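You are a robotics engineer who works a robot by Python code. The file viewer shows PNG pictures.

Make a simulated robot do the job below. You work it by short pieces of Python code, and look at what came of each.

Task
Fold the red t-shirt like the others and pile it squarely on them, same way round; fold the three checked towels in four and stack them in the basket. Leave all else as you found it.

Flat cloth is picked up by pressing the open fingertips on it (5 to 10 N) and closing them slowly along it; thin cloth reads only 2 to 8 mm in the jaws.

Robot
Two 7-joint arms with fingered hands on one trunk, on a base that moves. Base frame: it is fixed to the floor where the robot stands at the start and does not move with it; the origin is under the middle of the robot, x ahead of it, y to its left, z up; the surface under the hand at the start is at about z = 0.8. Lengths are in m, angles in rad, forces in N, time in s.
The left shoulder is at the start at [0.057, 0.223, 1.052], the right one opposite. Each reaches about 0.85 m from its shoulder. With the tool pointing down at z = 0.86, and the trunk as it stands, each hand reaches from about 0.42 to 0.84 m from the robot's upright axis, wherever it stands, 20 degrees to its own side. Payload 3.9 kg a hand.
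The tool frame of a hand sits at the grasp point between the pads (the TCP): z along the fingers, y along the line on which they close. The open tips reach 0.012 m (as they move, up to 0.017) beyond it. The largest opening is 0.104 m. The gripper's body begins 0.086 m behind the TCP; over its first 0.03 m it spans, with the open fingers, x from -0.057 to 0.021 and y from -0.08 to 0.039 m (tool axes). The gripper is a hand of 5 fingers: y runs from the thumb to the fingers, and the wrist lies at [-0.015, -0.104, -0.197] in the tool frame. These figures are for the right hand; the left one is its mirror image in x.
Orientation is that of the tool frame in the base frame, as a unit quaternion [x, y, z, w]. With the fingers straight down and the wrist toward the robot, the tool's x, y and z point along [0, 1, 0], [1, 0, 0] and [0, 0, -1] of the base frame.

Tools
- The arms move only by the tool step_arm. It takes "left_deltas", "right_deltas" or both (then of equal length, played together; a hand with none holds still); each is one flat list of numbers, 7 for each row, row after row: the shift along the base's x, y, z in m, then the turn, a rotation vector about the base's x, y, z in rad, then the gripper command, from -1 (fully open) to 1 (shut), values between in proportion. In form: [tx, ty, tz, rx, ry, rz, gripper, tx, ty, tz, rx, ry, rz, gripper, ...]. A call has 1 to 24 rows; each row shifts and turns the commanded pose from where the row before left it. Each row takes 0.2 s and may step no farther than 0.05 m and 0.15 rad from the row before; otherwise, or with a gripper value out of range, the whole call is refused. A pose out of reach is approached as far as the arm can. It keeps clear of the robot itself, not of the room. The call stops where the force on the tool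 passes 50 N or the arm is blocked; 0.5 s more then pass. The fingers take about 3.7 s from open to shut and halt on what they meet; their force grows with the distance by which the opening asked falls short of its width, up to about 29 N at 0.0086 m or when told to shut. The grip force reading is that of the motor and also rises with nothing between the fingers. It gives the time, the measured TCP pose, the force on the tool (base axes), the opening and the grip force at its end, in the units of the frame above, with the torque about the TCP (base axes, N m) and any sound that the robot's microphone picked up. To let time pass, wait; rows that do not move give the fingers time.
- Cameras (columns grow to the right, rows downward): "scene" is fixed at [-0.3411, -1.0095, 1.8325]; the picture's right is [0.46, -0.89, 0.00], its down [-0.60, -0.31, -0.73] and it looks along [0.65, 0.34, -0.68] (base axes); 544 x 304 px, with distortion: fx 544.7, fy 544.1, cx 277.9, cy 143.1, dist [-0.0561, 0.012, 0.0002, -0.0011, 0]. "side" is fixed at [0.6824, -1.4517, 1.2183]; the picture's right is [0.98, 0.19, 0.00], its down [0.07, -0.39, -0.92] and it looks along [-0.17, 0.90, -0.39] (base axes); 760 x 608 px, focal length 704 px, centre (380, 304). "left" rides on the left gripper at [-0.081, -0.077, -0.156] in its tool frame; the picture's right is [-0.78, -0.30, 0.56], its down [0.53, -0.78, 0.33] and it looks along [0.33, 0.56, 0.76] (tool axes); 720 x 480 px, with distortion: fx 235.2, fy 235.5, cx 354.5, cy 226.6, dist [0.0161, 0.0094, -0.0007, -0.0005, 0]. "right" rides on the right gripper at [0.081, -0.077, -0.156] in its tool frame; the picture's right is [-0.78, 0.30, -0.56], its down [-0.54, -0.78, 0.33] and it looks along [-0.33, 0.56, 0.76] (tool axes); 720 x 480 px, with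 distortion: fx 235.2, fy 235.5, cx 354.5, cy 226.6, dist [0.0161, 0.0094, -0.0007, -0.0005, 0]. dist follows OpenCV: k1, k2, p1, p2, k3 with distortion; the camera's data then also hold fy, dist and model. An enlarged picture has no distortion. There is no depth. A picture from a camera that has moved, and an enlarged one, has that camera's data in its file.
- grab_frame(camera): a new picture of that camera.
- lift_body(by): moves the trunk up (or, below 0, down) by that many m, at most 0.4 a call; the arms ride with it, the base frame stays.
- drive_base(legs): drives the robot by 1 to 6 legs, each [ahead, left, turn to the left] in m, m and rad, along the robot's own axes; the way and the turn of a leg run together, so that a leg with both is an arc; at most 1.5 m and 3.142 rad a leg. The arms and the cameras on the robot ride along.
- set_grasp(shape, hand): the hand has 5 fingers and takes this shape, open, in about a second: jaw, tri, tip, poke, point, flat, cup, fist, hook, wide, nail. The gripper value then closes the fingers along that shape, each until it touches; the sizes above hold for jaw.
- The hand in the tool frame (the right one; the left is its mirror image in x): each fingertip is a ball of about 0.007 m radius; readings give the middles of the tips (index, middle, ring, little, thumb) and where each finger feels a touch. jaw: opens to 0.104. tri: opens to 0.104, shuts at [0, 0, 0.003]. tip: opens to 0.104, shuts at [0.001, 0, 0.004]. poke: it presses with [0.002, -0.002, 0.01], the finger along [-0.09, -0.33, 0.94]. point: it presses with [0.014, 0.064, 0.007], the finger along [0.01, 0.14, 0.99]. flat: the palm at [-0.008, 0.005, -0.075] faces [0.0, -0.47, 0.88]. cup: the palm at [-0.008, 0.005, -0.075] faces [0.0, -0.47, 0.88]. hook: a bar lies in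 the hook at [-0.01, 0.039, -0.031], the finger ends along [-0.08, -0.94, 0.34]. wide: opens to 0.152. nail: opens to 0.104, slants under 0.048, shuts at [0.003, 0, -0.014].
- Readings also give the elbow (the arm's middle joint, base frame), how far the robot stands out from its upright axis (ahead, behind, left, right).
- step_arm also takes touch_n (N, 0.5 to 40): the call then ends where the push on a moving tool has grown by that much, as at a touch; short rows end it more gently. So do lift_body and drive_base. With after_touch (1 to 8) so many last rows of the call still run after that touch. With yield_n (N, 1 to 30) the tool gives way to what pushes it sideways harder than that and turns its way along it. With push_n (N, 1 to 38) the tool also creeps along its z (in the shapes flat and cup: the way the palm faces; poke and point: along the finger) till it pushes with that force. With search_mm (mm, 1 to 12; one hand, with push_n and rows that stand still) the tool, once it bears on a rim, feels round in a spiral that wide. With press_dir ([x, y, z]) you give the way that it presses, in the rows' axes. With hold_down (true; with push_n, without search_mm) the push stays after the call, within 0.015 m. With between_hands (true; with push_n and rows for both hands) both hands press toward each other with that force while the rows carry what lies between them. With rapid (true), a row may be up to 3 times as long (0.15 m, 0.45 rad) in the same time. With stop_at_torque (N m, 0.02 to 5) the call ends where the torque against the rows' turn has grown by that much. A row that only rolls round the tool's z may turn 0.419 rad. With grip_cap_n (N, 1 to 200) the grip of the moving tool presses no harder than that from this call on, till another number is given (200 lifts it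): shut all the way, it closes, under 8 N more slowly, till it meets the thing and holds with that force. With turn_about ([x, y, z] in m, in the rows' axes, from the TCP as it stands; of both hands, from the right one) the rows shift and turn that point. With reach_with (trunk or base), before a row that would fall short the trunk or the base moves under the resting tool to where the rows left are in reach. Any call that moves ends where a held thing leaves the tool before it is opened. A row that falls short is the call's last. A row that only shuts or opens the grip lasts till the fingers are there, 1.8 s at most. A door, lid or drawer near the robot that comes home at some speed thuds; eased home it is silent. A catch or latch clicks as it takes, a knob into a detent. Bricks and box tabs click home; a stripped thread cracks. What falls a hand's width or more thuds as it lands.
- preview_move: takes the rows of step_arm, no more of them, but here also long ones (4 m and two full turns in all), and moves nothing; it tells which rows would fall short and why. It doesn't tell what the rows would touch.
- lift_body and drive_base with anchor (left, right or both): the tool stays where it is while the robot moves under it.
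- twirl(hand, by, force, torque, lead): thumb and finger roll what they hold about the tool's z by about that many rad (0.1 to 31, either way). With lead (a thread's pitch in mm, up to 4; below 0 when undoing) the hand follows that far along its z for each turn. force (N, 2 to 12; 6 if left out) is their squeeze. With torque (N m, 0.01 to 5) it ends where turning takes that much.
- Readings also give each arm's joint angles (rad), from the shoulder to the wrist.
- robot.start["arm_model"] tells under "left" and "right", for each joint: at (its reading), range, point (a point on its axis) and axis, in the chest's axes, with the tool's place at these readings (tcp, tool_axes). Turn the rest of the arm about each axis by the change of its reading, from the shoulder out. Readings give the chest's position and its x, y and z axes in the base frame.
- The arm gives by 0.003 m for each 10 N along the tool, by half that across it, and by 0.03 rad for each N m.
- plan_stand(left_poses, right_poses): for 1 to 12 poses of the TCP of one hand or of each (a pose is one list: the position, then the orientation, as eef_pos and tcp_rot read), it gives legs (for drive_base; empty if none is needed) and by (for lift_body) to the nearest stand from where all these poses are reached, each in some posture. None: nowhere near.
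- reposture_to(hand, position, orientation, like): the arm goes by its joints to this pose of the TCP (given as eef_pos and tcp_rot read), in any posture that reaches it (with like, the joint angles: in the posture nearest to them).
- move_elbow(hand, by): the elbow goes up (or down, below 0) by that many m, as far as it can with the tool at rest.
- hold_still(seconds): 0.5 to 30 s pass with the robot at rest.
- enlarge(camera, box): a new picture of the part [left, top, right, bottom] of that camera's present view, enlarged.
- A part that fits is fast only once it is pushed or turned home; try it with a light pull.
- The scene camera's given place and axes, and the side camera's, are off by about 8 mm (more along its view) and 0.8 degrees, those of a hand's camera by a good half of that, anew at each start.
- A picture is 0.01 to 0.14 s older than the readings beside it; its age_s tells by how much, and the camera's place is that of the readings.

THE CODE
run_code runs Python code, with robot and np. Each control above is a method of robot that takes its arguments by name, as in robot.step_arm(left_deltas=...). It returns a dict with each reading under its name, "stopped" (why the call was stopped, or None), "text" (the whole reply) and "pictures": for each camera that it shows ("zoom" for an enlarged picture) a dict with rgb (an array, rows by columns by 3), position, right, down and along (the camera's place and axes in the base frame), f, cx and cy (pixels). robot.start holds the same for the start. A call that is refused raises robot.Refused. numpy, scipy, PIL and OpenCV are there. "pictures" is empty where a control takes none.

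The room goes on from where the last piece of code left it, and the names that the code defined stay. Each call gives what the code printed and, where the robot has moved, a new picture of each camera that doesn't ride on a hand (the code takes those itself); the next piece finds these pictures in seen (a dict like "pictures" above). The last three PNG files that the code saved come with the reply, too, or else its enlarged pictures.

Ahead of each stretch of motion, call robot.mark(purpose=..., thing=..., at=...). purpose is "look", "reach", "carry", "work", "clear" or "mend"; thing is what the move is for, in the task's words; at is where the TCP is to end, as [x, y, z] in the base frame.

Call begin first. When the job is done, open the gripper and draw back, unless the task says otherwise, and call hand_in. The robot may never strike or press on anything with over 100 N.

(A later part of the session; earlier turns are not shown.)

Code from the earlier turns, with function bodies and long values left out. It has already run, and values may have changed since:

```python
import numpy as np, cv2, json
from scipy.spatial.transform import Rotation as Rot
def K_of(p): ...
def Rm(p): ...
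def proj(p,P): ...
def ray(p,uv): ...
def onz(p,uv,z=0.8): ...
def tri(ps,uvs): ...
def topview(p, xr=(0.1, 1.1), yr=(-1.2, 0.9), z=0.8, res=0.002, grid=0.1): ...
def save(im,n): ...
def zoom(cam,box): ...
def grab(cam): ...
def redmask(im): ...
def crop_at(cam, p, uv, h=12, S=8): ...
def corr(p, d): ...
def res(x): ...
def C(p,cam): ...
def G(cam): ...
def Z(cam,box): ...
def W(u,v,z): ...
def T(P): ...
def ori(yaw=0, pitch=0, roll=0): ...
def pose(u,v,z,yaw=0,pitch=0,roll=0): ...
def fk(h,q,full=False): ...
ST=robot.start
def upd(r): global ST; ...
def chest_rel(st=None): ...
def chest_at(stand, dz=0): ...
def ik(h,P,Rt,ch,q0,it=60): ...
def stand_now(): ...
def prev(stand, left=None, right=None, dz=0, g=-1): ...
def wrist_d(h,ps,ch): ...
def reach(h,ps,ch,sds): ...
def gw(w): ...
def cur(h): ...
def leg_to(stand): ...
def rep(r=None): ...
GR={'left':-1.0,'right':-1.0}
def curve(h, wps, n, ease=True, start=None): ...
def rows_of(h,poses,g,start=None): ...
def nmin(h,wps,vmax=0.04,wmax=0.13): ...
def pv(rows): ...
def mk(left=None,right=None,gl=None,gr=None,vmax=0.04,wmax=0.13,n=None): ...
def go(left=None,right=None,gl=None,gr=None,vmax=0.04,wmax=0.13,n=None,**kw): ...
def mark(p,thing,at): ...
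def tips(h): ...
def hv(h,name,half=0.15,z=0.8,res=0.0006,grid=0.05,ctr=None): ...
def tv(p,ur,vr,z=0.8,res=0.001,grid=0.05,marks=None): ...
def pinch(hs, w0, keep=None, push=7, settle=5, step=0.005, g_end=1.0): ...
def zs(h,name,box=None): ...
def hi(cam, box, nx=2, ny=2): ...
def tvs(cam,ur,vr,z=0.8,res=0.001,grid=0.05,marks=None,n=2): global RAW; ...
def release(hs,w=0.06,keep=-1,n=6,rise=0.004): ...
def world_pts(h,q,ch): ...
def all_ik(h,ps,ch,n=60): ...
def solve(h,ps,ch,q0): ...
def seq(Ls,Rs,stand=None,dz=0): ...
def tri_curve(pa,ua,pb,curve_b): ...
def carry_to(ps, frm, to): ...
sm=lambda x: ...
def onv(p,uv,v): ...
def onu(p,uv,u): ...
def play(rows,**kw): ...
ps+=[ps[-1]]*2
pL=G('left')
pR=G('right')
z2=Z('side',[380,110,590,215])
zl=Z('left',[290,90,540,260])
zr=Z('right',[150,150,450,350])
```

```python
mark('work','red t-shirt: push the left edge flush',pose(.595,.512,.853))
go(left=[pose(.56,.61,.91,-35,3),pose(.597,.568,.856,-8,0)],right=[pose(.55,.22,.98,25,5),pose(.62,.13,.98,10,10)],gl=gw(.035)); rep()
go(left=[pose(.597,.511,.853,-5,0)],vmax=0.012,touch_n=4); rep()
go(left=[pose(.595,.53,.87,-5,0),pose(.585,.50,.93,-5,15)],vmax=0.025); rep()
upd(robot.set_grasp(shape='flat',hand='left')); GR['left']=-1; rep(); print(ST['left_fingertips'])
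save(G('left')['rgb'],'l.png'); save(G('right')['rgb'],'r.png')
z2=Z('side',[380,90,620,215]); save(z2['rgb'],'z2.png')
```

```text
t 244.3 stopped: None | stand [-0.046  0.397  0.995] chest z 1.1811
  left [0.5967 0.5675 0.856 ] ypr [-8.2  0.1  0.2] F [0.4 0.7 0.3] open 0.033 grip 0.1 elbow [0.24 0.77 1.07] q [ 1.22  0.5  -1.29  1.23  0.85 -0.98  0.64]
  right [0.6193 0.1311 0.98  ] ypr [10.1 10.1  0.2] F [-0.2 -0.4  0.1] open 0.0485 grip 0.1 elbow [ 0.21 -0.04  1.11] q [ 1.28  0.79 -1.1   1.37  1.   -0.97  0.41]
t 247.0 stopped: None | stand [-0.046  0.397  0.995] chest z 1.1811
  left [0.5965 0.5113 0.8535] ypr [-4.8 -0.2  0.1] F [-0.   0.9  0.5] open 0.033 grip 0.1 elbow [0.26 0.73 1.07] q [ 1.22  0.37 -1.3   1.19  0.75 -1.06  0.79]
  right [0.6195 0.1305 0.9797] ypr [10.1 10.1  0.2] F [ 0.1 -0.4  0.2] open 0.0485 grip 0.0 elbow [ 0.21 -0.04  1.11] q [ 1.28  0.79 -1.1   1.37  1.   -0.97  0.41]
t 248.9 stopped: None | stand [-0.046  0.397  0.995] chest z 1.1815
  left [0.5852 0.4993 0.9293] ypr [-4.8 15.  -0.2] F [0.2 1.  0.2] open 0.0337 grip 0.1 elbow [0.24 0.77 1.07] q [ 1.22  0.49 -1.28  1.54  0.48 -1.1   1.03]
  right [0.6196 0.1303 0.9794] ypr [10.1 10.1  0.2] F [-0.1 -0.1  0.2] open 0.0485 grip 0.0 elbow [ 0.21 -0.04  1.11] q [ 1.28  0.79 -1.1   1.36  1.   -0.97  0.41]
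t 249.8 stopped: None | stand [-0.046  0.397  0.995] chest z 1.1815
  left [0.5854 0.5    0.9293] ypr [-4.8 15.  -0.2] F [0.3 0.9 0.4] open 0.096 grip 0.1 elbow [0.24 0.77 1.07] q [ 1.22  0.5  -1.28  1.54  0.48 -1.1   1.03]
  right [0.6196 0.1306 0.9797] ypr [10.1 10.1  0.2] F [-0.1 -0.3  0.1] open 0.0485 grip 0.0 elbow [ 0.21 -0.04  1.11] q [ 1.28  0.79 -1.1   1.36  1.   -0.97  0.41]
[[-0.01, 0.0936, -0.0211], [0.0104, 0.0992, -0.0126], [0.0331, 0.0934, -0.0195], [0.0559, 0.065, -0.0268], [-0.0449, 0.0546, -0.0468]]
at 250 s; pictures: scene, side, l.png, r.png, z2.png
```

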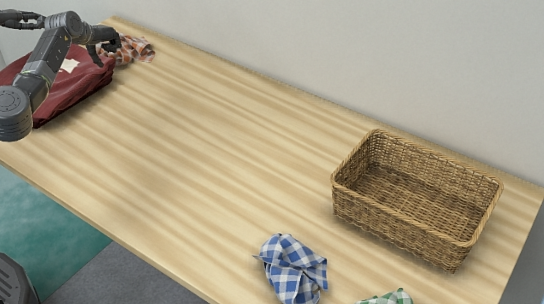

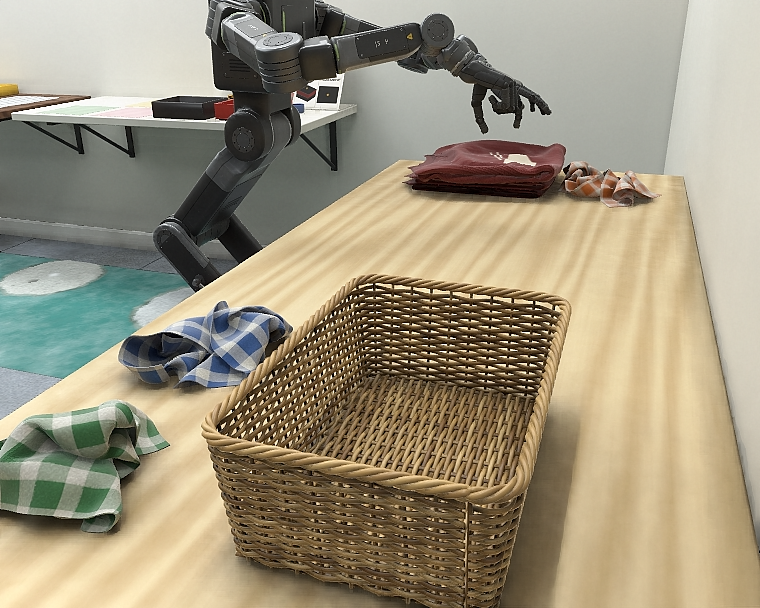

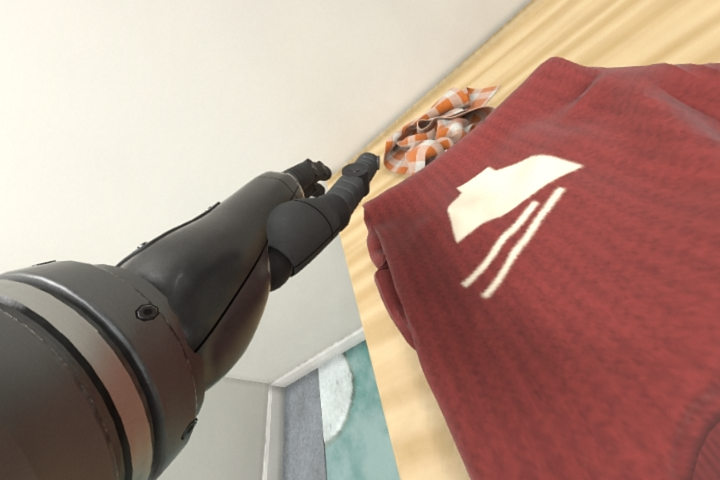

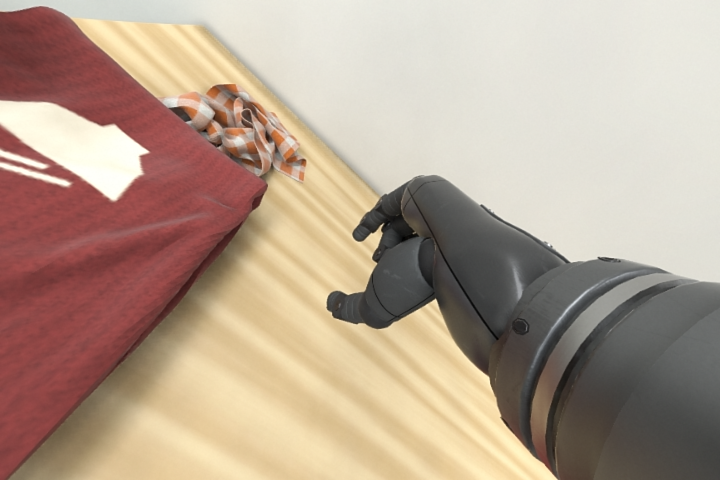

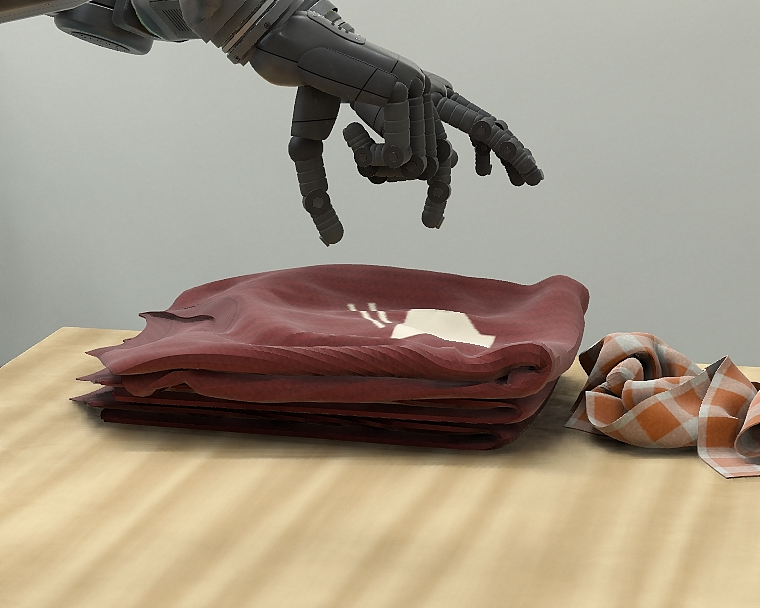

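```python
mark('work','red t-shirt: pat flat',pose(.55,.45,.785))
go(left=[pose(.55,.452,.845,0,28)],vmax=0.03); rep()
go(left=[pose(.55,.452,.778,0,28)],vmax=0.012,touch_n=6); rep()
z2=Z('side',[380,90,620,215]); save(z2['rgb'],'z1.png')
go(left=[pose(.55,.452,.88,0,26)],vmax=0.03); rep()
z2=Z('side',[380,90,620,215]); save(z2['rgb'],'z2.png')
```

```text
t 251.2 stopped: None | stand [-0.046  0.397  0.995] chest z 1.181
  left [0.5494 0.4515 0.8447] ypr [ 0.  28.2 -0.1] F [0.3 0.3 0.5] open 0.0 grip 0.1 elbow [0.22 0.73 1.  ] q [ 0.96  0.39 -1.37  1.58 -0.14 -1.15  1.43]
  right [0.6194 0.1302 0.9798] ypr [10.1 10.1  0.2] F [-0.1 -0.3  0.3] open 0.0485 grip 0.1 elbow [ 0.22 -0.04  1.11] q [ 1.28  0.79 -1.1   1.36  1.   -0.97  0.41]
!! stopped in row 8 (left hand): the force on the tool changed by as much as was asked; the commanded pose now lies on the row's line, as far along as the tool got []
t 254.4 stopped: stopped in row 8 (left hand): the force on the tool changed by as much as was asked; the commanded pose now lies on the row's line, as far along as the tool got | stand [-0.046  0.397  0.995] chest z 1.1816
  left [0.5509 0.4515 0.7914] ypr [-0.1 28.1  0. ] F [-0.3  0.8  3.2] open 0.0 grip 0.2 elbow [0.21 0.72 0.98] q [ 0.89  0.35 -1.39  1.44 -0.24 -1.05  1.51]
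  right [0.6196 0.1305 0.9794] ypr [10.1 10.1  0.2] F [ 0.2 -0.4  0.2] open 0.0485 grip 0.1 elbow [ 0.22 -0.04  1.11] q [ 1.28  0.78 -1.1   1.36  1.   -0.97  0.41]
t 256.6 stopped: None | stand [-0.046  0.397  0.995] chest z 1.1821
  left [0.5495 0.4521 0.8788] ypr [-0.2 25.6  0.2] F [0.3 0.5 0.6] open 0.0 grip 0.1 elbow [0.23 0.74 1.01] q [ 1.02  0.4  -1.32  1.64 -0.01 -1.21  1.34]
  right [0.6195 0.1303 0.9795] ypr [10.1 10.1  0.2] F [-0.1 -0.3  0.2] open 0.0485 grip 0.1 elbow [ 0.21 -0.04  1.11] q [ 1.28  0.78 -1.1   1.36  0.99 -0.97  0.41]
at 257 s; pictures: scene, side, z1.png, z2.png
```

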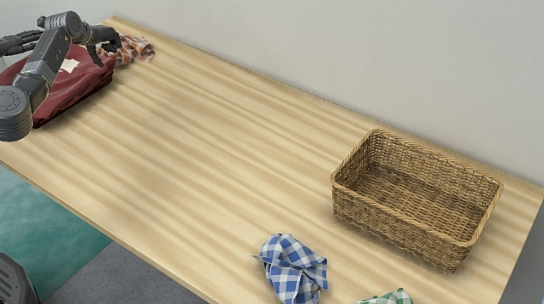

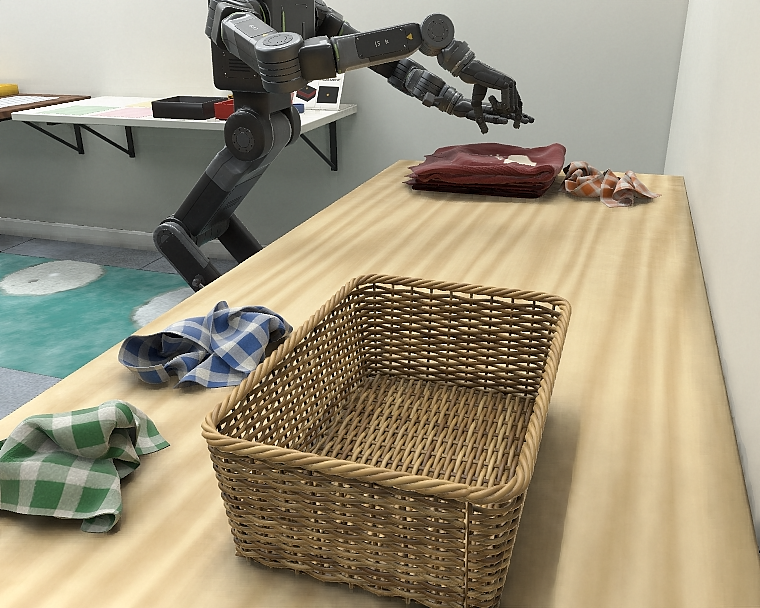

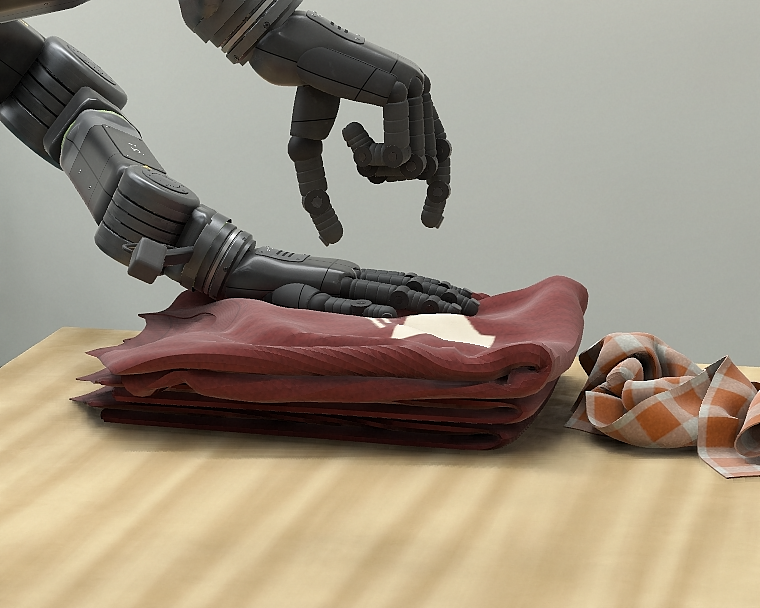

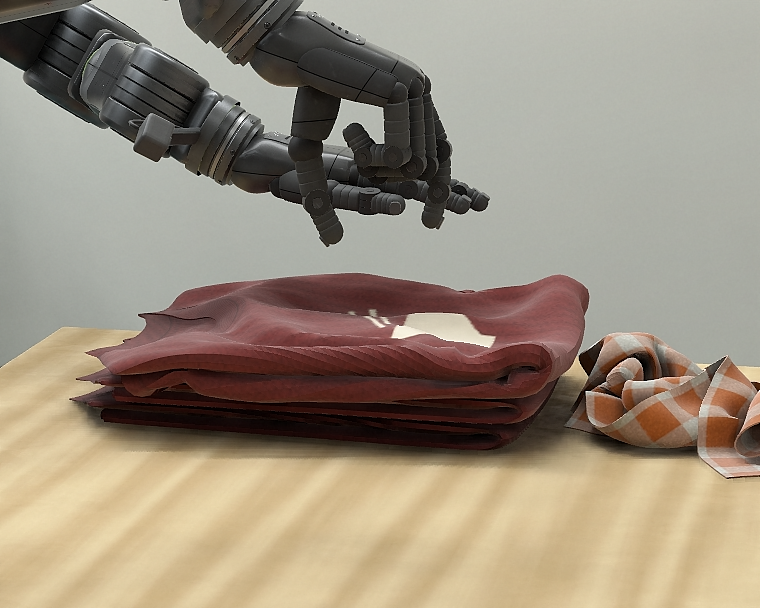

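```python
zr=Z('right',[150,70,330,200]); save(zr['rgb'],'r.png')
z2=Z('side',[550,135,676,235]); save(z2['rgb'],'z2.png')
z3=Z('scene',[80,22,170,74]); save(cv2.resize(z3['rgb'],None,fx=1.5,fy=1.5,interpolation=cv2.INTER_CUBIC),'z3.png')
```

```text
at 257 s; pictures: r.png, z2.png, z3.png
```

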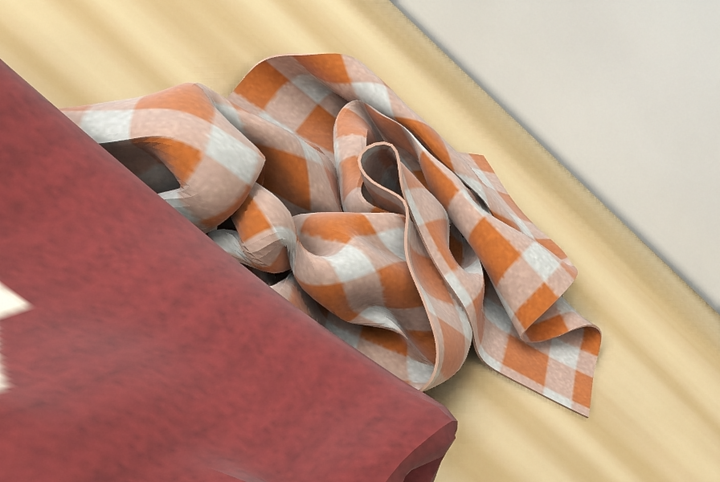

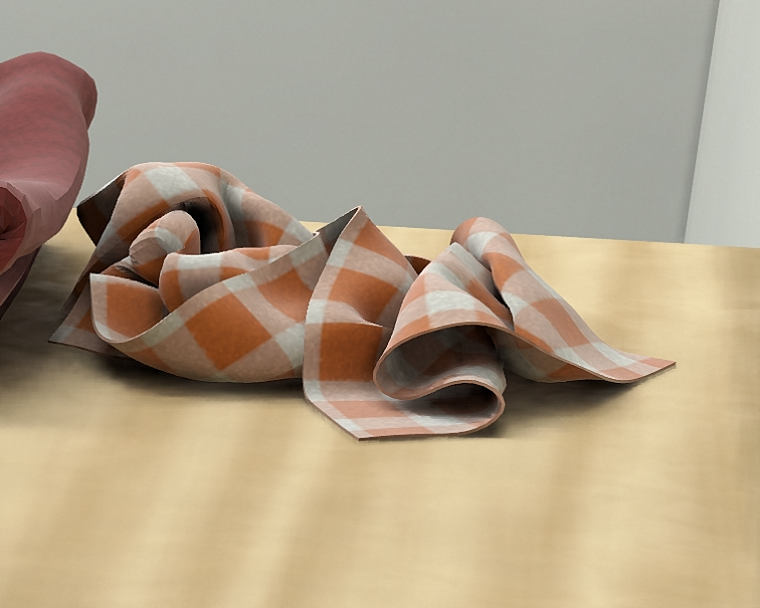

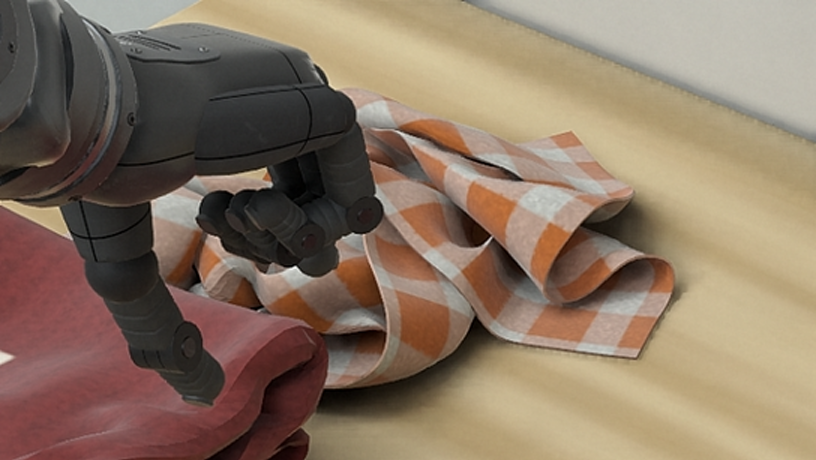

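```python
for nm,a,b,c_ in [('C1',(588,416),(358,440),(638,358)),('C2',(483,154),(676,363),(572,131)),('bend1',(600,328),(503,405),(675,272)),('bend2',(527,338),(376,378),(550,300)),('bend3',(577,272),(505,330),(634,194)),('e1',(477,352),(305,397),(488,330))]:
    X,e=tri([zr,z2,z3],[a,b,np.array(c_)/1.5]); print(nm,np.round(T(X),3),np.round(e,1))
save(tvs('scene',(0.68,1.02),(0.15,0.55),z=0.803,res=0.0005,n=1),'t1.png')
zb=Z('side',[105,285,305,405]); save(zb['rgb'],'b.png'); zg=Z('side',[0,385,190,545]); save(zg['rgb'],'g.png')
```

```text
C1 [0.855 0.223 0.798] [3.6 4.3 3.2]
C2 [0.964 0.37  0.797] [3.1 2.8 2.4]
bend1 [0.903 0.25  0.806] [7.9 5.9 8.1]
bend2 [0.857 0.271 0.808] [3.6 2.8 4.4]
bend3 [0.903 0.274 0.828] [ 9.2 12.2 11.7]
e1 [0.834 0.283 0.799] [4.1 6.7 0.5]
at 257 s; pictures: t1.png, b.png, g.png
```

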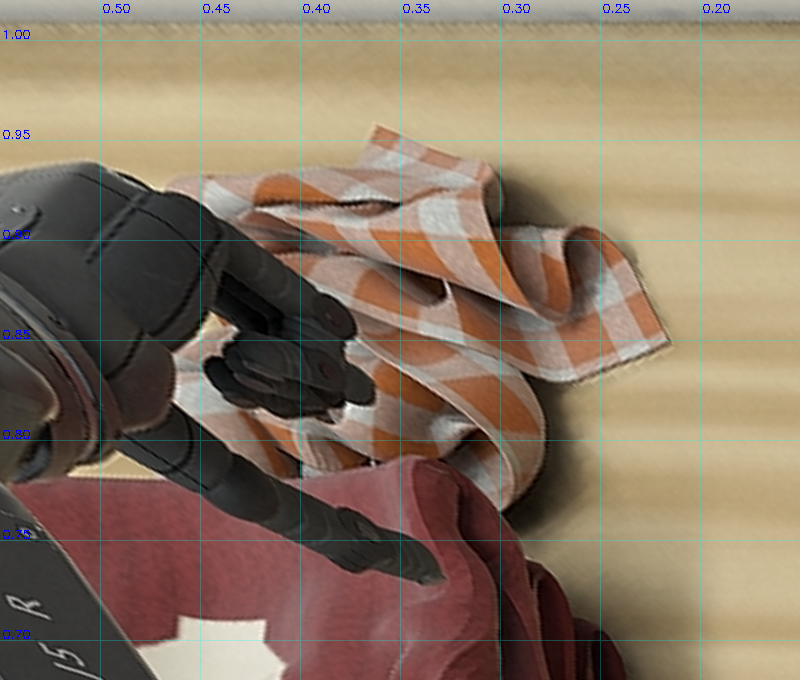

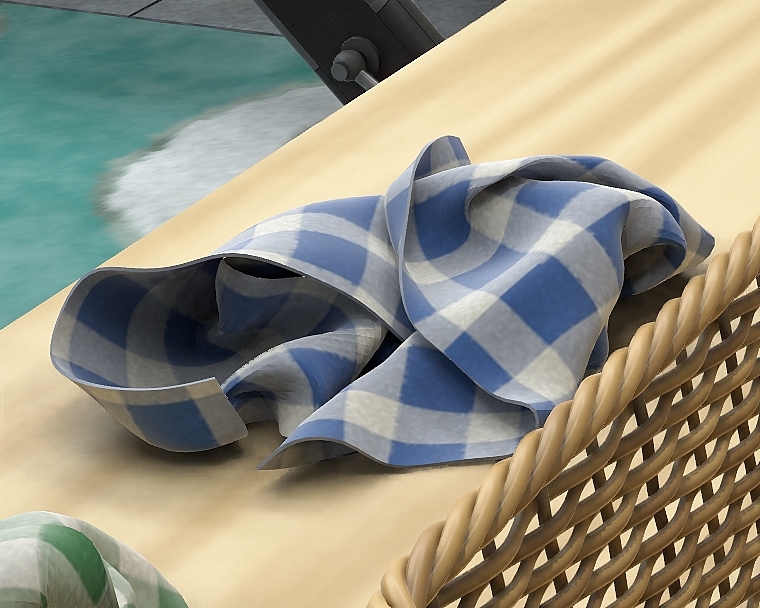

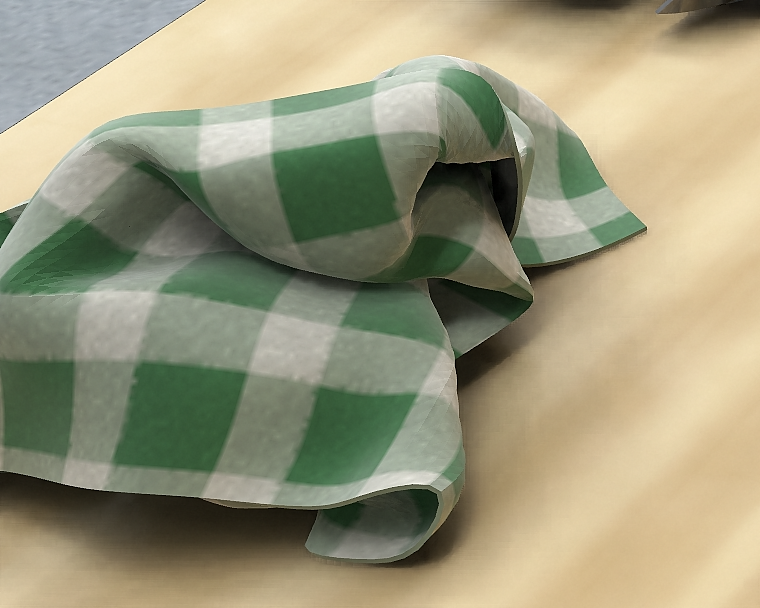

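```python
mark('reach','orange checked towel: corner',pose(.86,.235,.82))
go(left=[pose(.50,.56,1.11,-25,10)],right=[pose(.60,.30,1.09,45,8,-15)],gr=gw(.028)); 
upd(robot.set_grasp(shape='tip',hand='left')); GR['left']=-1
upd(robot.lift_body(by=-0.122)); rep(); print(chest_rel())
for stand in [(0.125,0.15,5),(0.125,0.2,3),(0.125,0.25,0)]:
    for y,ro in [(60,-20),(65,-15),(50,-10)]:
        o=prev(stand,right=[pose(.86,.235,.87,y,0,ro),pose(.862,.236,.81,y,0,ro)]); print(stand,y,ro,[(k[:5],v[:70]) for k,v in o.items() if 'short' in k])
```

```text
t 262.8 stopped: None | stand [-0.045  0.397  0.995] chest z 1.0562
  left [0.4992 0.561  0.9886] ypr [-24.9  10.7  -0.1] F [0.  0.4 0.7] open 0.0907 grip 0.0 elbow [0.25 0.83 0.98] q [ 1.39  0.72 -0.71  1.95  1.07 -1.53  0.49]
  right [0.5988 0.2996 0.9703] ypr [ 44.9   8.1 -14.9] F [-0.1 -0.1  0.1] open 0.0267 grip 0.0 elbow [0.31 0.05 0.97] q [ 1.44  0.45 -0.77  1.56  0.93 -1.43 -0.04]
(array([0.01975929, 0.00155582, 1.0562    ]), array([[ 9.85592681e-01, -6.86899708e-04,  1.69444025e-01],
       [ 6.05187475e-04,  9.99993144e-01,  4.60794211e-04],
       [-1.69400000e-01, -3.00000000e-04,  9.85500000e-01]]))
(0.125, 0.15, 5) 60 -20 []
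(0.125, 0.15, 5) 65 -15 []
(0.125, 0.15, 5) 50 -10 []
(0.125, 0.2, 3) 60 -20 []
(0.125, 0.2, 3) 65 -15 []
(0.125, 0.2, 3) 50 -10 []
(0.125, 0.25, 0) 60 -20 []
(0.125, 0.25, 0) 65 -15 []
(0.125, 0.25, 0) 50 -10 []
at 265 s; pictures: scene, side
```

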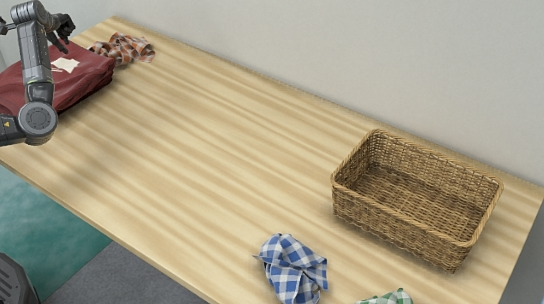

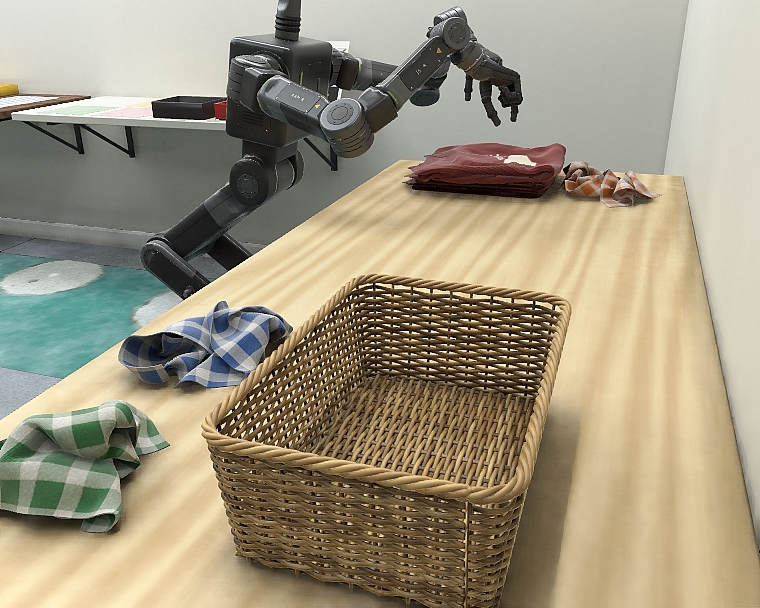

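```python
upd(robot.drive_base(legs=[leg_to((0.122,0.17,5))])); rep()
pr=pose(.861,.236,.85,62,0,-15)
go(right=[pr],gr=gw(.026)); rep()
hv('right','r.png',half=0.08,res=0.00035,z=0.802); zs('right','r2.png',[280,170,440,330])
```

```text
t 269.5 stopped: None | stand [0.12  0.181 4.891] chest z 1.0562
  left [0.6544 0.3783 0.9873] ypr [-21.1  10.2  -0.1] F [0.1 0.8 0.5] open 0.0907 grip 0.0 elbow [0.39 0.63 0.98] q [ 1.39  0.72 -0.71  1.95  1.07 -1.53  0.49]
  right [0.7712 0.1241 0.9682] ypr [ 48.8   7.9 -15.2] F [-0.1 -0.3  0.2] open 0.0267 grip 0.2 elbow [ 0.5  -0.14  0.97] q [ 1.44  0.45 -0.77  1.56  0.93 -1.43 -0.04]
t 272.4 stopped: None | stand [0.12  0.181 4.891] chest z 1.0562
  left [0.6545 0.3789 0.9871] ypr [-21.1  10.2  -0.1] F [-0.1  0.9  0.3] open 0.0907 grip 0.1 elbow [0.39 0.63 0.98] q [ 1.39  0.72 -0.71  1.95  1.07 -1.53  0.49]
  right [0.861  0.2365 0.8503] ypr [ 61.8  -0.1 -15.2] F [-0.1 -0.1  0.3] open 0.0244 grip 0.0 elbow [0.52 0.01 1.  ] q [ 1.54 -0.02 -0.87  0.62  0.99 -1.1  -0.61]
at 274 s; pictures: scene, side, r.png, r2.png
```

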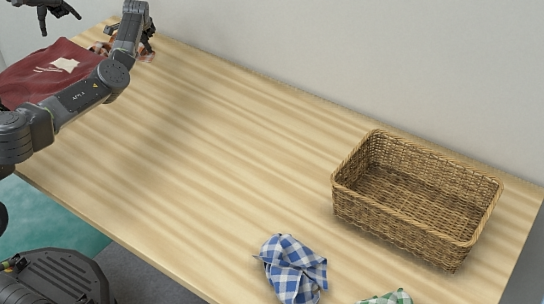

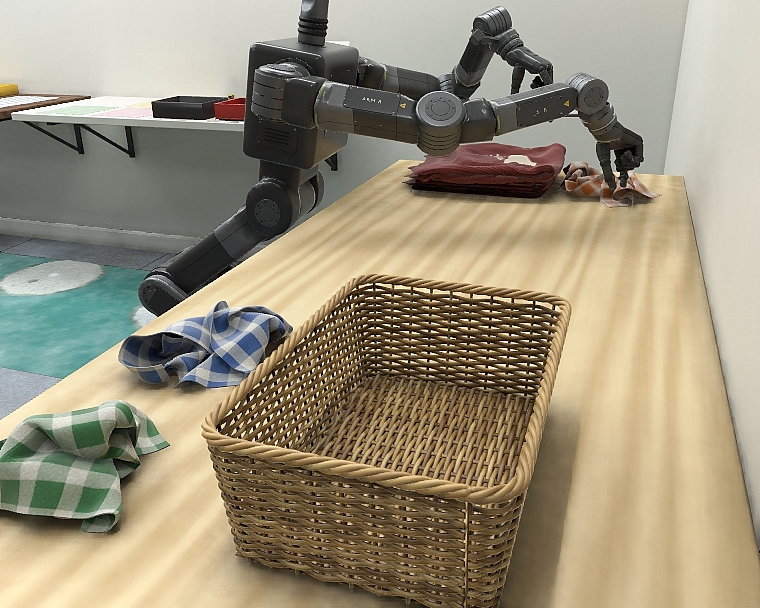

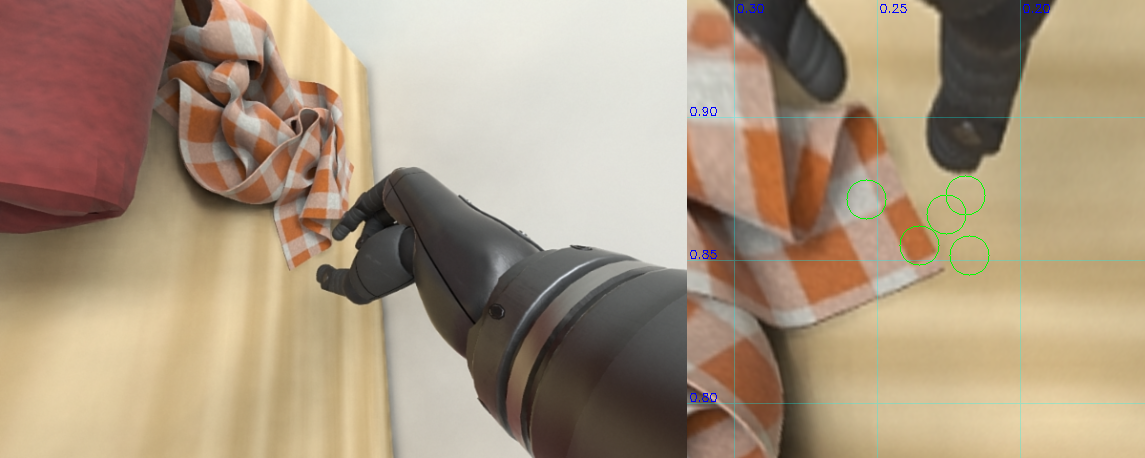

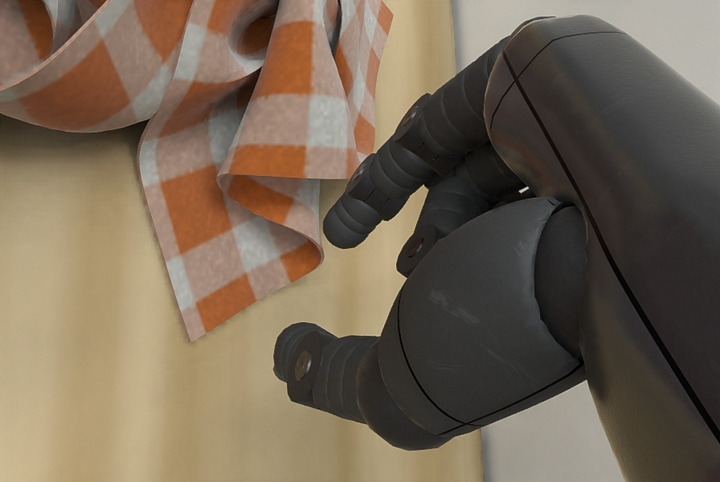

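```python
pr=pose(.854,.2455,.815,68,0,-15)
go(right=[pose(.854,.240,.83,68,0,-15),pr],gr=gw(.025),vmax=0.012)
r=pinch(['right'],{'right':.025},keep={'right':0.5},push=6,settle=3,step=0.004)
zs('right','r2.png',[280,200,420,340])
go(right=[pose(.852,.24,.845,68,0,-15)],gr=1,vmax=0.012); rep()
zs('right','r3.png',[260,180,440,360])
```

```text
t 278.5 stopped: None | stand [0.12  0.181 4.891] chest z 1.0562
  left [0.6542 0.379  0.9871] ypr [-21.1  10.3  -0.1] F [-0.1  0.8  0.4] open 0.0907 grip 0.0 elbow [0.39 0.63 0.98] q [ 1.39  0.72 -0.71  1.94  1.07 -1.53  0.49]
  right [0.8549 0.246  0.8127] ypr [ 68.4   0.3 -14.9] F [-1.6 -0.2  5.7] open 0.0248 grip 0.0 elbow [0.51 0.02 0.98] q [ 1.49 -0.05 -0.84  0.55  1.05 -1.04 -0.8 ]
   right_touch [None, None, None, None, [0.002, -0.0238, 0.0121]]
t 282.3 stopped: None | stand [0.12  0.181 4.891] chest z 1.0561
  left [0.6547 0.3788 0.9872] ypr [-21.1  10.2  -0.1] F [0.1 0.8 0.4] open 0.0907 grip 0.1 elbow [0.39 0.63 0.98] q [ 1.39  0.72 -0.71  1.95  1.07 -1.53  0.49]
  right [0.8583 0.25   0.8065] ypr [ 68.3   0.2 -14.9] F [-0.2 -0.2  0.9] open 0.005 grip 12.9 elbow [0.51 0.03 0.99] q [ 1.51 -0.08 -0.83  0.47  1.06 -1.02 -0.84]
!! stopped in row 4 (right hand): the held thing left the tool; the commanded pose is now the measured one []
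t 284.4 stopped: stopped in row 4 (right hand): the held thing left the tool; the commanded pose is now the measured one | stand [0.12  0.181 4.891] chest z 1.0566
  left [0.6545 0.3789 0.9872] ypr [-21.1  10.3  -0.1] F [0.4 0.7 0.6] open 0.0907 grip 0.1 elbow [0.39 0.63 0.98] q [ 1.39  0.72 -0.71  1.95  1.07 -1.53  0.49]
  right [0.8532 0.2419 0.8379] ypr [ 67.9  -0.  -14.9] F [ 0.1 -0.4  0.3] open 0.001 grip 28.7 elbow [0.52 0.01 0.99] q [ 1.53 -0.01 -0.91  0.61  1.11 -1.08 -0.74]
at 285 s; pictures: scene, side, r2.png, r3.png
```

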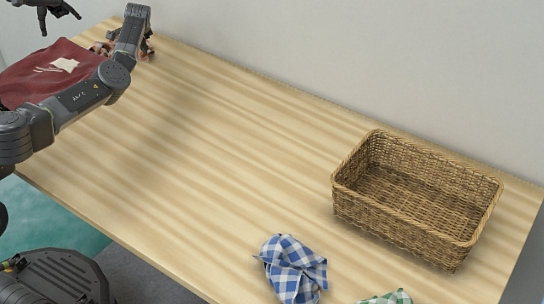

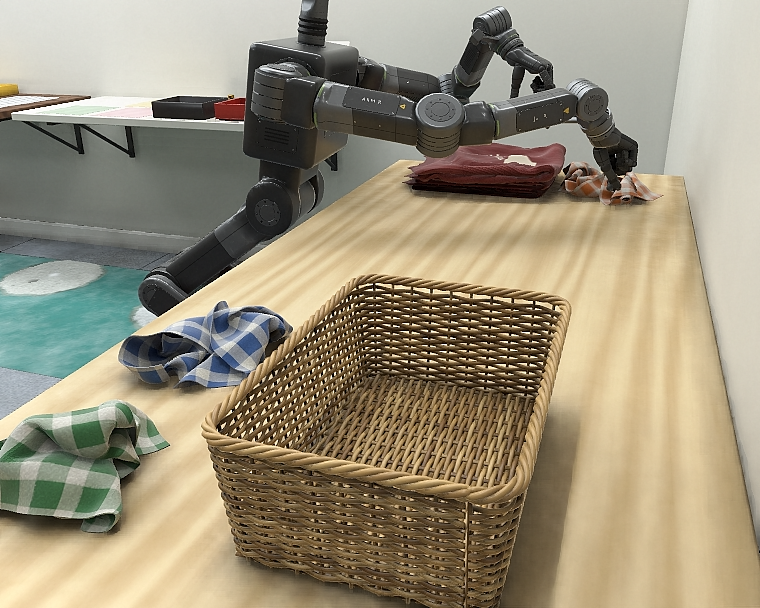

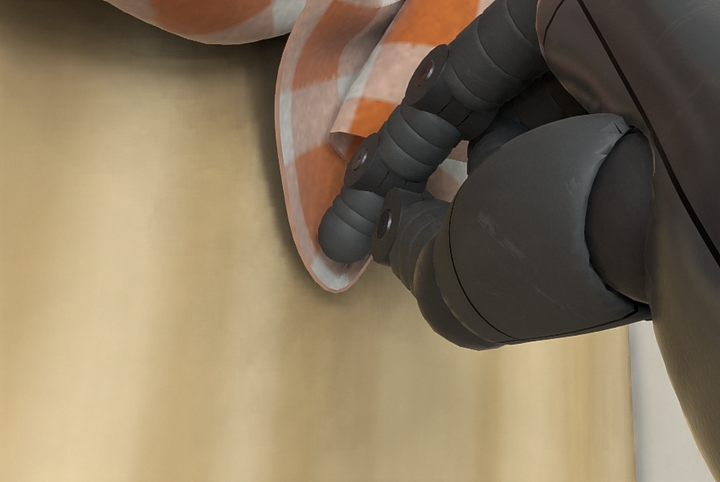

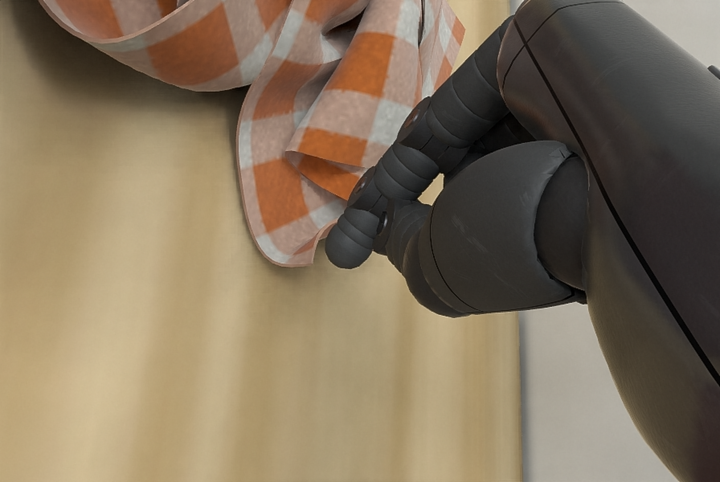

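```python
mark('mend','orange checked towel: corner',pose(.86,.245,.815))
go(right=[pose(.853,.24,.85,65,0,-8)],gr=gw(.03),n=6); rep()
zr=zs('right','r3.png',[270,180,430,340])
z2=Z('side',[580,160,680,225]); save(z2['rgb'],'z2.png')
print(ST['right_fingertips'])
```

```text
t 287.3 stopped: None | stand [0.12  0.181 4.891] chest z 1.0569
  left [0.6542 0.3789 0.9873] ypr [-21.1  10.3  -0.1] F [0.2 0.5 0.2] open 0.0907 grip 0.0 elbow [0.39 0.63 0.98] q [ 1.39  0.72 -0.71  1.95  1.07 -1.53  0.49]
  right [0.8538 0.2405 0.8501] ypr [65.  -0.1 -8.2] F [ 0.  -0.3  0.1] open 0.032 grip 0.1 elbow [0.52 0.03 1.03] q [ 1.65 -0.08 -1.02  0.35  1.35 -1.09 -0.79]
[[0.0005, 0.0227, 0.0041], [-0.0087, -0.0031, -0.0484], [-0.0252, -0.0069, -0.0549], [-0.0357, -0.0082, -0.0625], [-0.0004, -0.0231, 0.0027]]
at 288 s; pictures: scene, side, r3.png, z2.png
```

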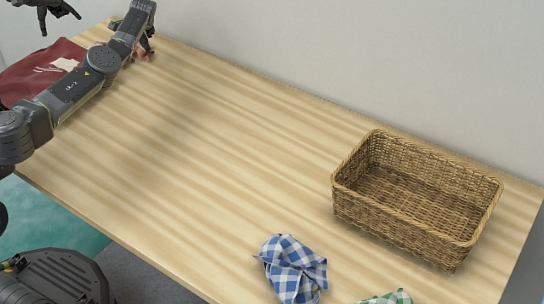

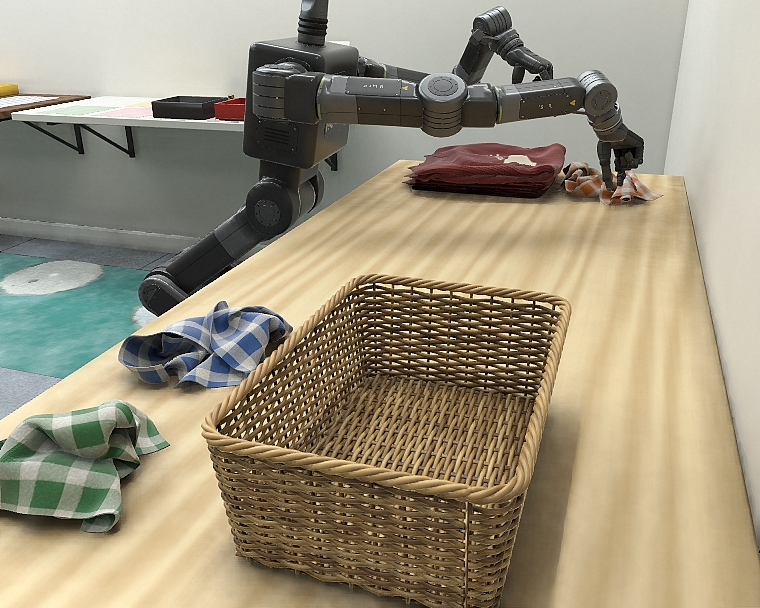

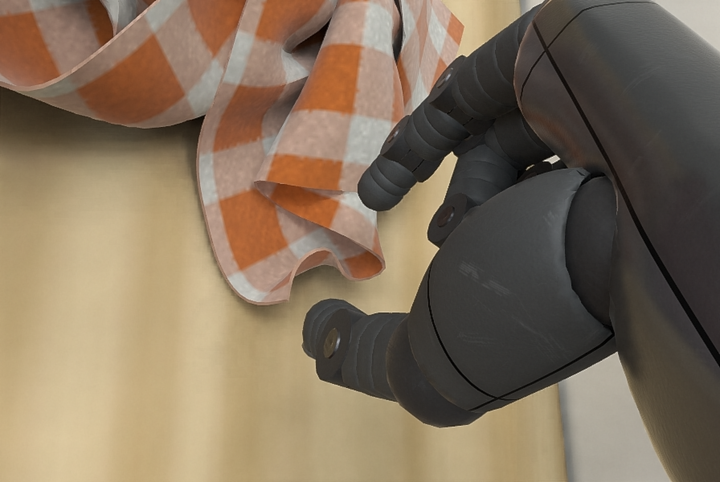

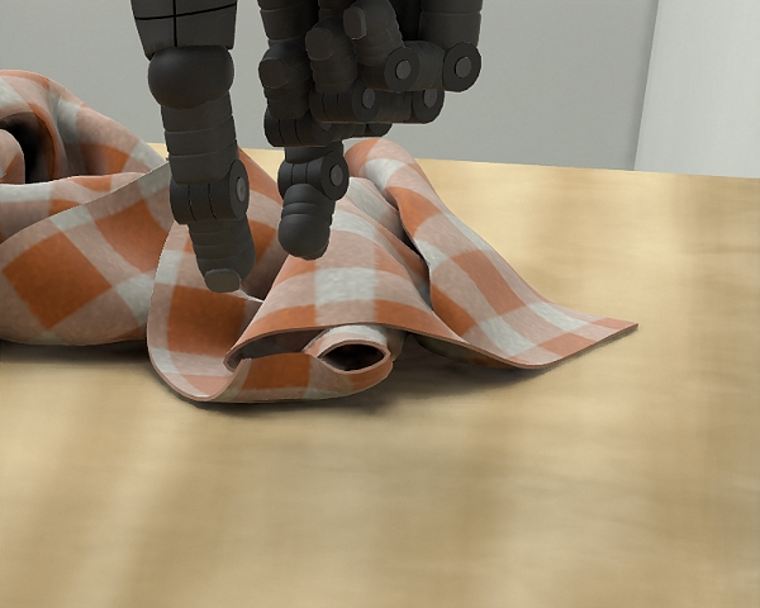

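```python
for nm,a,b in [('tip',(292,272),(248,360)),('base',(262,304),(210,402)),('top2',(325,250),(300,353)),('overhang',(254,183),(226,360))]:
    X,e=tri([zr,z2],[a,b]); print(nm,np.round(T(X),3),np.round(e,1))
save(tv(zr,(0.8,0.93),(0.19,0.32),z=0.815,res=0.0003,grid=0.02),'t1.png')
```

```text
tip [0.858 0.245 0.809] [1.  1.2]
base [0.851 0.235 0.8  ] [5.5 6.4]
top2 [0.871 0.253 0.81 ] [2.7 3.2]
overhang [0.85  0.275 0.8  ] [5.7 6.7]
at 288 s; pictures: t1.png
```

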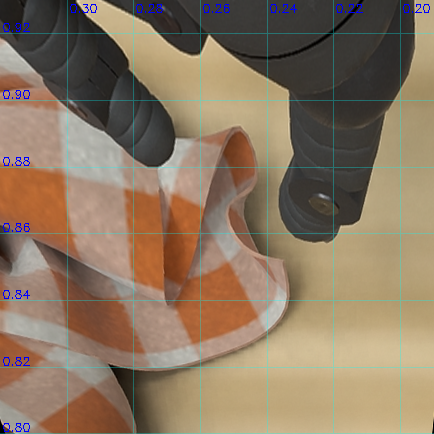

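```python
def close_free(hs,w0,keep=None,cap=12,step=0.004):
    keep=keep or {}; n=int(np.ceil(max(w0.values())/step)); rows={}
    for h in hs:
        y=Rot.from_quat(ST[h+'_tcp_rot']).apply([0,1,0])
        ws=np.linspace(w0[h],0,n+1)[1:]; d=keep.get(h,0)*(w0[h]-0.003)/2/n
        rows[h]=np.array([list(y*d)+[0,0,0,gw(w)] for w in ws]+[[0,0,0,0,0,0,1]]*3,float)
    r=play(rows,grip_cap_n=cap); rep(); return r
go(right=[pose(.8515,.2395,.83,70,0,-12),pose(.8515,.2395,.8135,70,0,-12)],gr=gw(.022),vmax=0.012,n=7); rep()
zs('right','r2.png',[290,210,410,330])
close_free(['right'],{'right':.022},keep={'right':0.3})
zs('right','r3.png',[290,210,410,330]); print(ST['right_fingertips'])
```

```text
t 292.3 stopped: None | stand [0.12  0.181 4.891] chest z 1.0569
  left [0.6546 0.379  0.9871] ypr [-21.1  10.2  -0.1] F [-0.1  0.5  0.4] open 0.0907 grip 0.1 elbow [0.39 0.63 0.98] q [ 1.39  0.72 -0.71  1.95  1.07 -1.53  0.49]
  right [0.8513 0.2389 0.8134] ypr [ 70.1   0.1 -12.1] F [ 0.  -0.3  0.1] open 0.0231 grip 0.0 elbow [0.52 0.01 1.  ] q [ 1.57 -0.01 -1.11  0.49  1.39 -1.02 -0.85]
t 295.5 stopped: None | stand [0.12  0.181 4.891] chest z 1.0569
  left [0.6545 0.3789 0.9871] ypr [-21.1  10.3  -0.1] F [-0.1  0.6  0.4] open 0.0907 grip 0.1 elbow [0.39 0.63 0.98] q [ 1.39  0.72 -0.71  1.95  1.07 -1.53  0.49]
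  right [0.8518 0.2414 0.8131] ypr [ 70.1   0.1 -12.1] F [ 0.  -0.3  0.3] open 0.0096 grip 12.0 elbow [0.52 0.02 1.  ] q [ 1.57 -0.02 -1.11  0.47  1.39 -1.01 -0.86]
[[0.0017, 0.0087, 0.0019], [-0.0077, -0.0026, -0.0583], [-0.0249, -0.0043, -0.0656], [-0.0372, -0.006, -0.0713], [0.0009, -0.007, 0.002]]
at 296 s; pictures: scene, side, r2.png, r3.png
```

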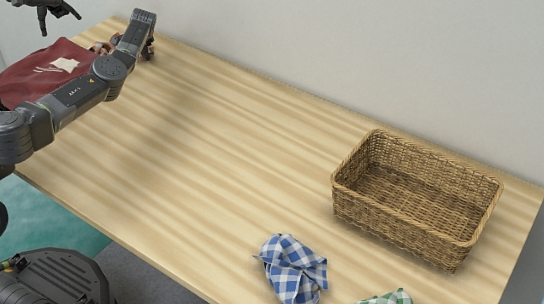

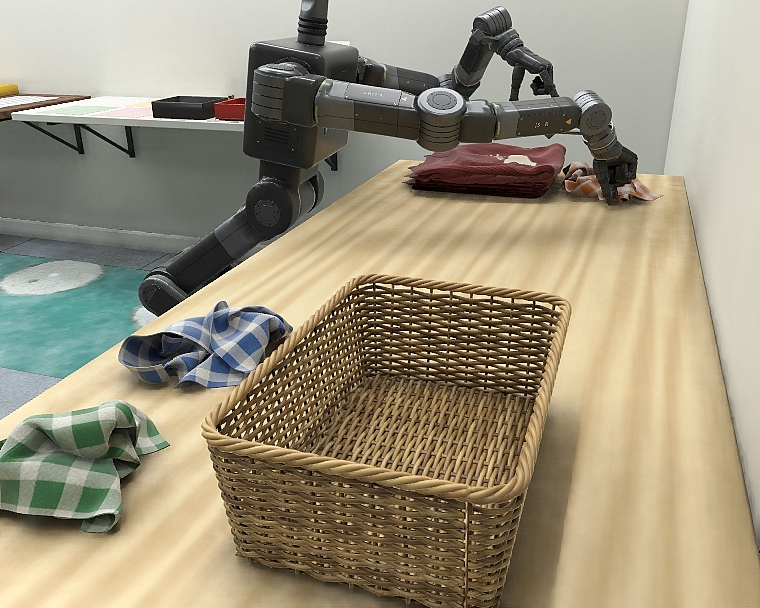

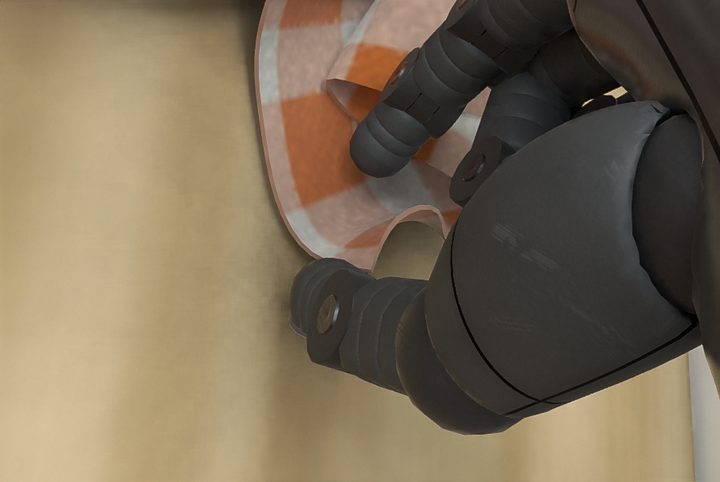

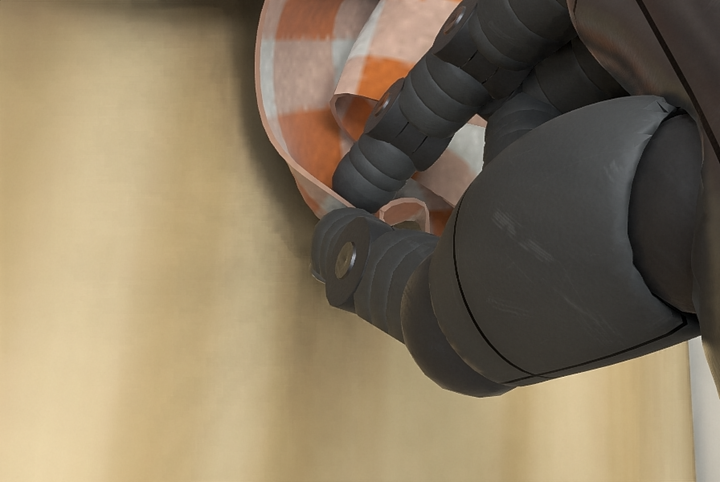

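```python
mark('carry','orange checked towel: draw it into the open',pose(.7,-.5,.87))
go(right=[pose(.85,.215,.85,68,0,-12),pose(.84,.10,.87,60,0,-6),pose(.80,-.03,.87,55,0,0)],gr=1,vmax=0.03); rep()
save(G('right')['rgb'],'r.png'); save(G('left')['rgb'],'l.png')
z2=Z('side',[520,150,700,270]); save(z2['rgb'],'z2.png')
```

```text
t 300.4 stopped: None | stand [0.12  0.181 4.891] chest z 1.057
  left [0.6546 0.3776 0.9874] ypr [-21.1  10.2  -0.1] F [0.  0.4 0.4] open 0.0907 grip 0.0 elbow [0.39 0.63 0.98] q [ 1.39  0.72 -0.71  1.95  1.07 -1.53  0.49]
  right [ 0.8001 -0.03    0.8702] ypr [55.   0.1  0. ] F [ 0.2 -0.1  0.1] open 0.0096 grip 11.7 elbow [ 0.47 -0.21  1.  ] q [ 1.5   0.7  -1.02  1.09  1.57 -1.28 -0.6 ]
at 302 s; pictures: scene, side, r.png, l.png, z2.png
```

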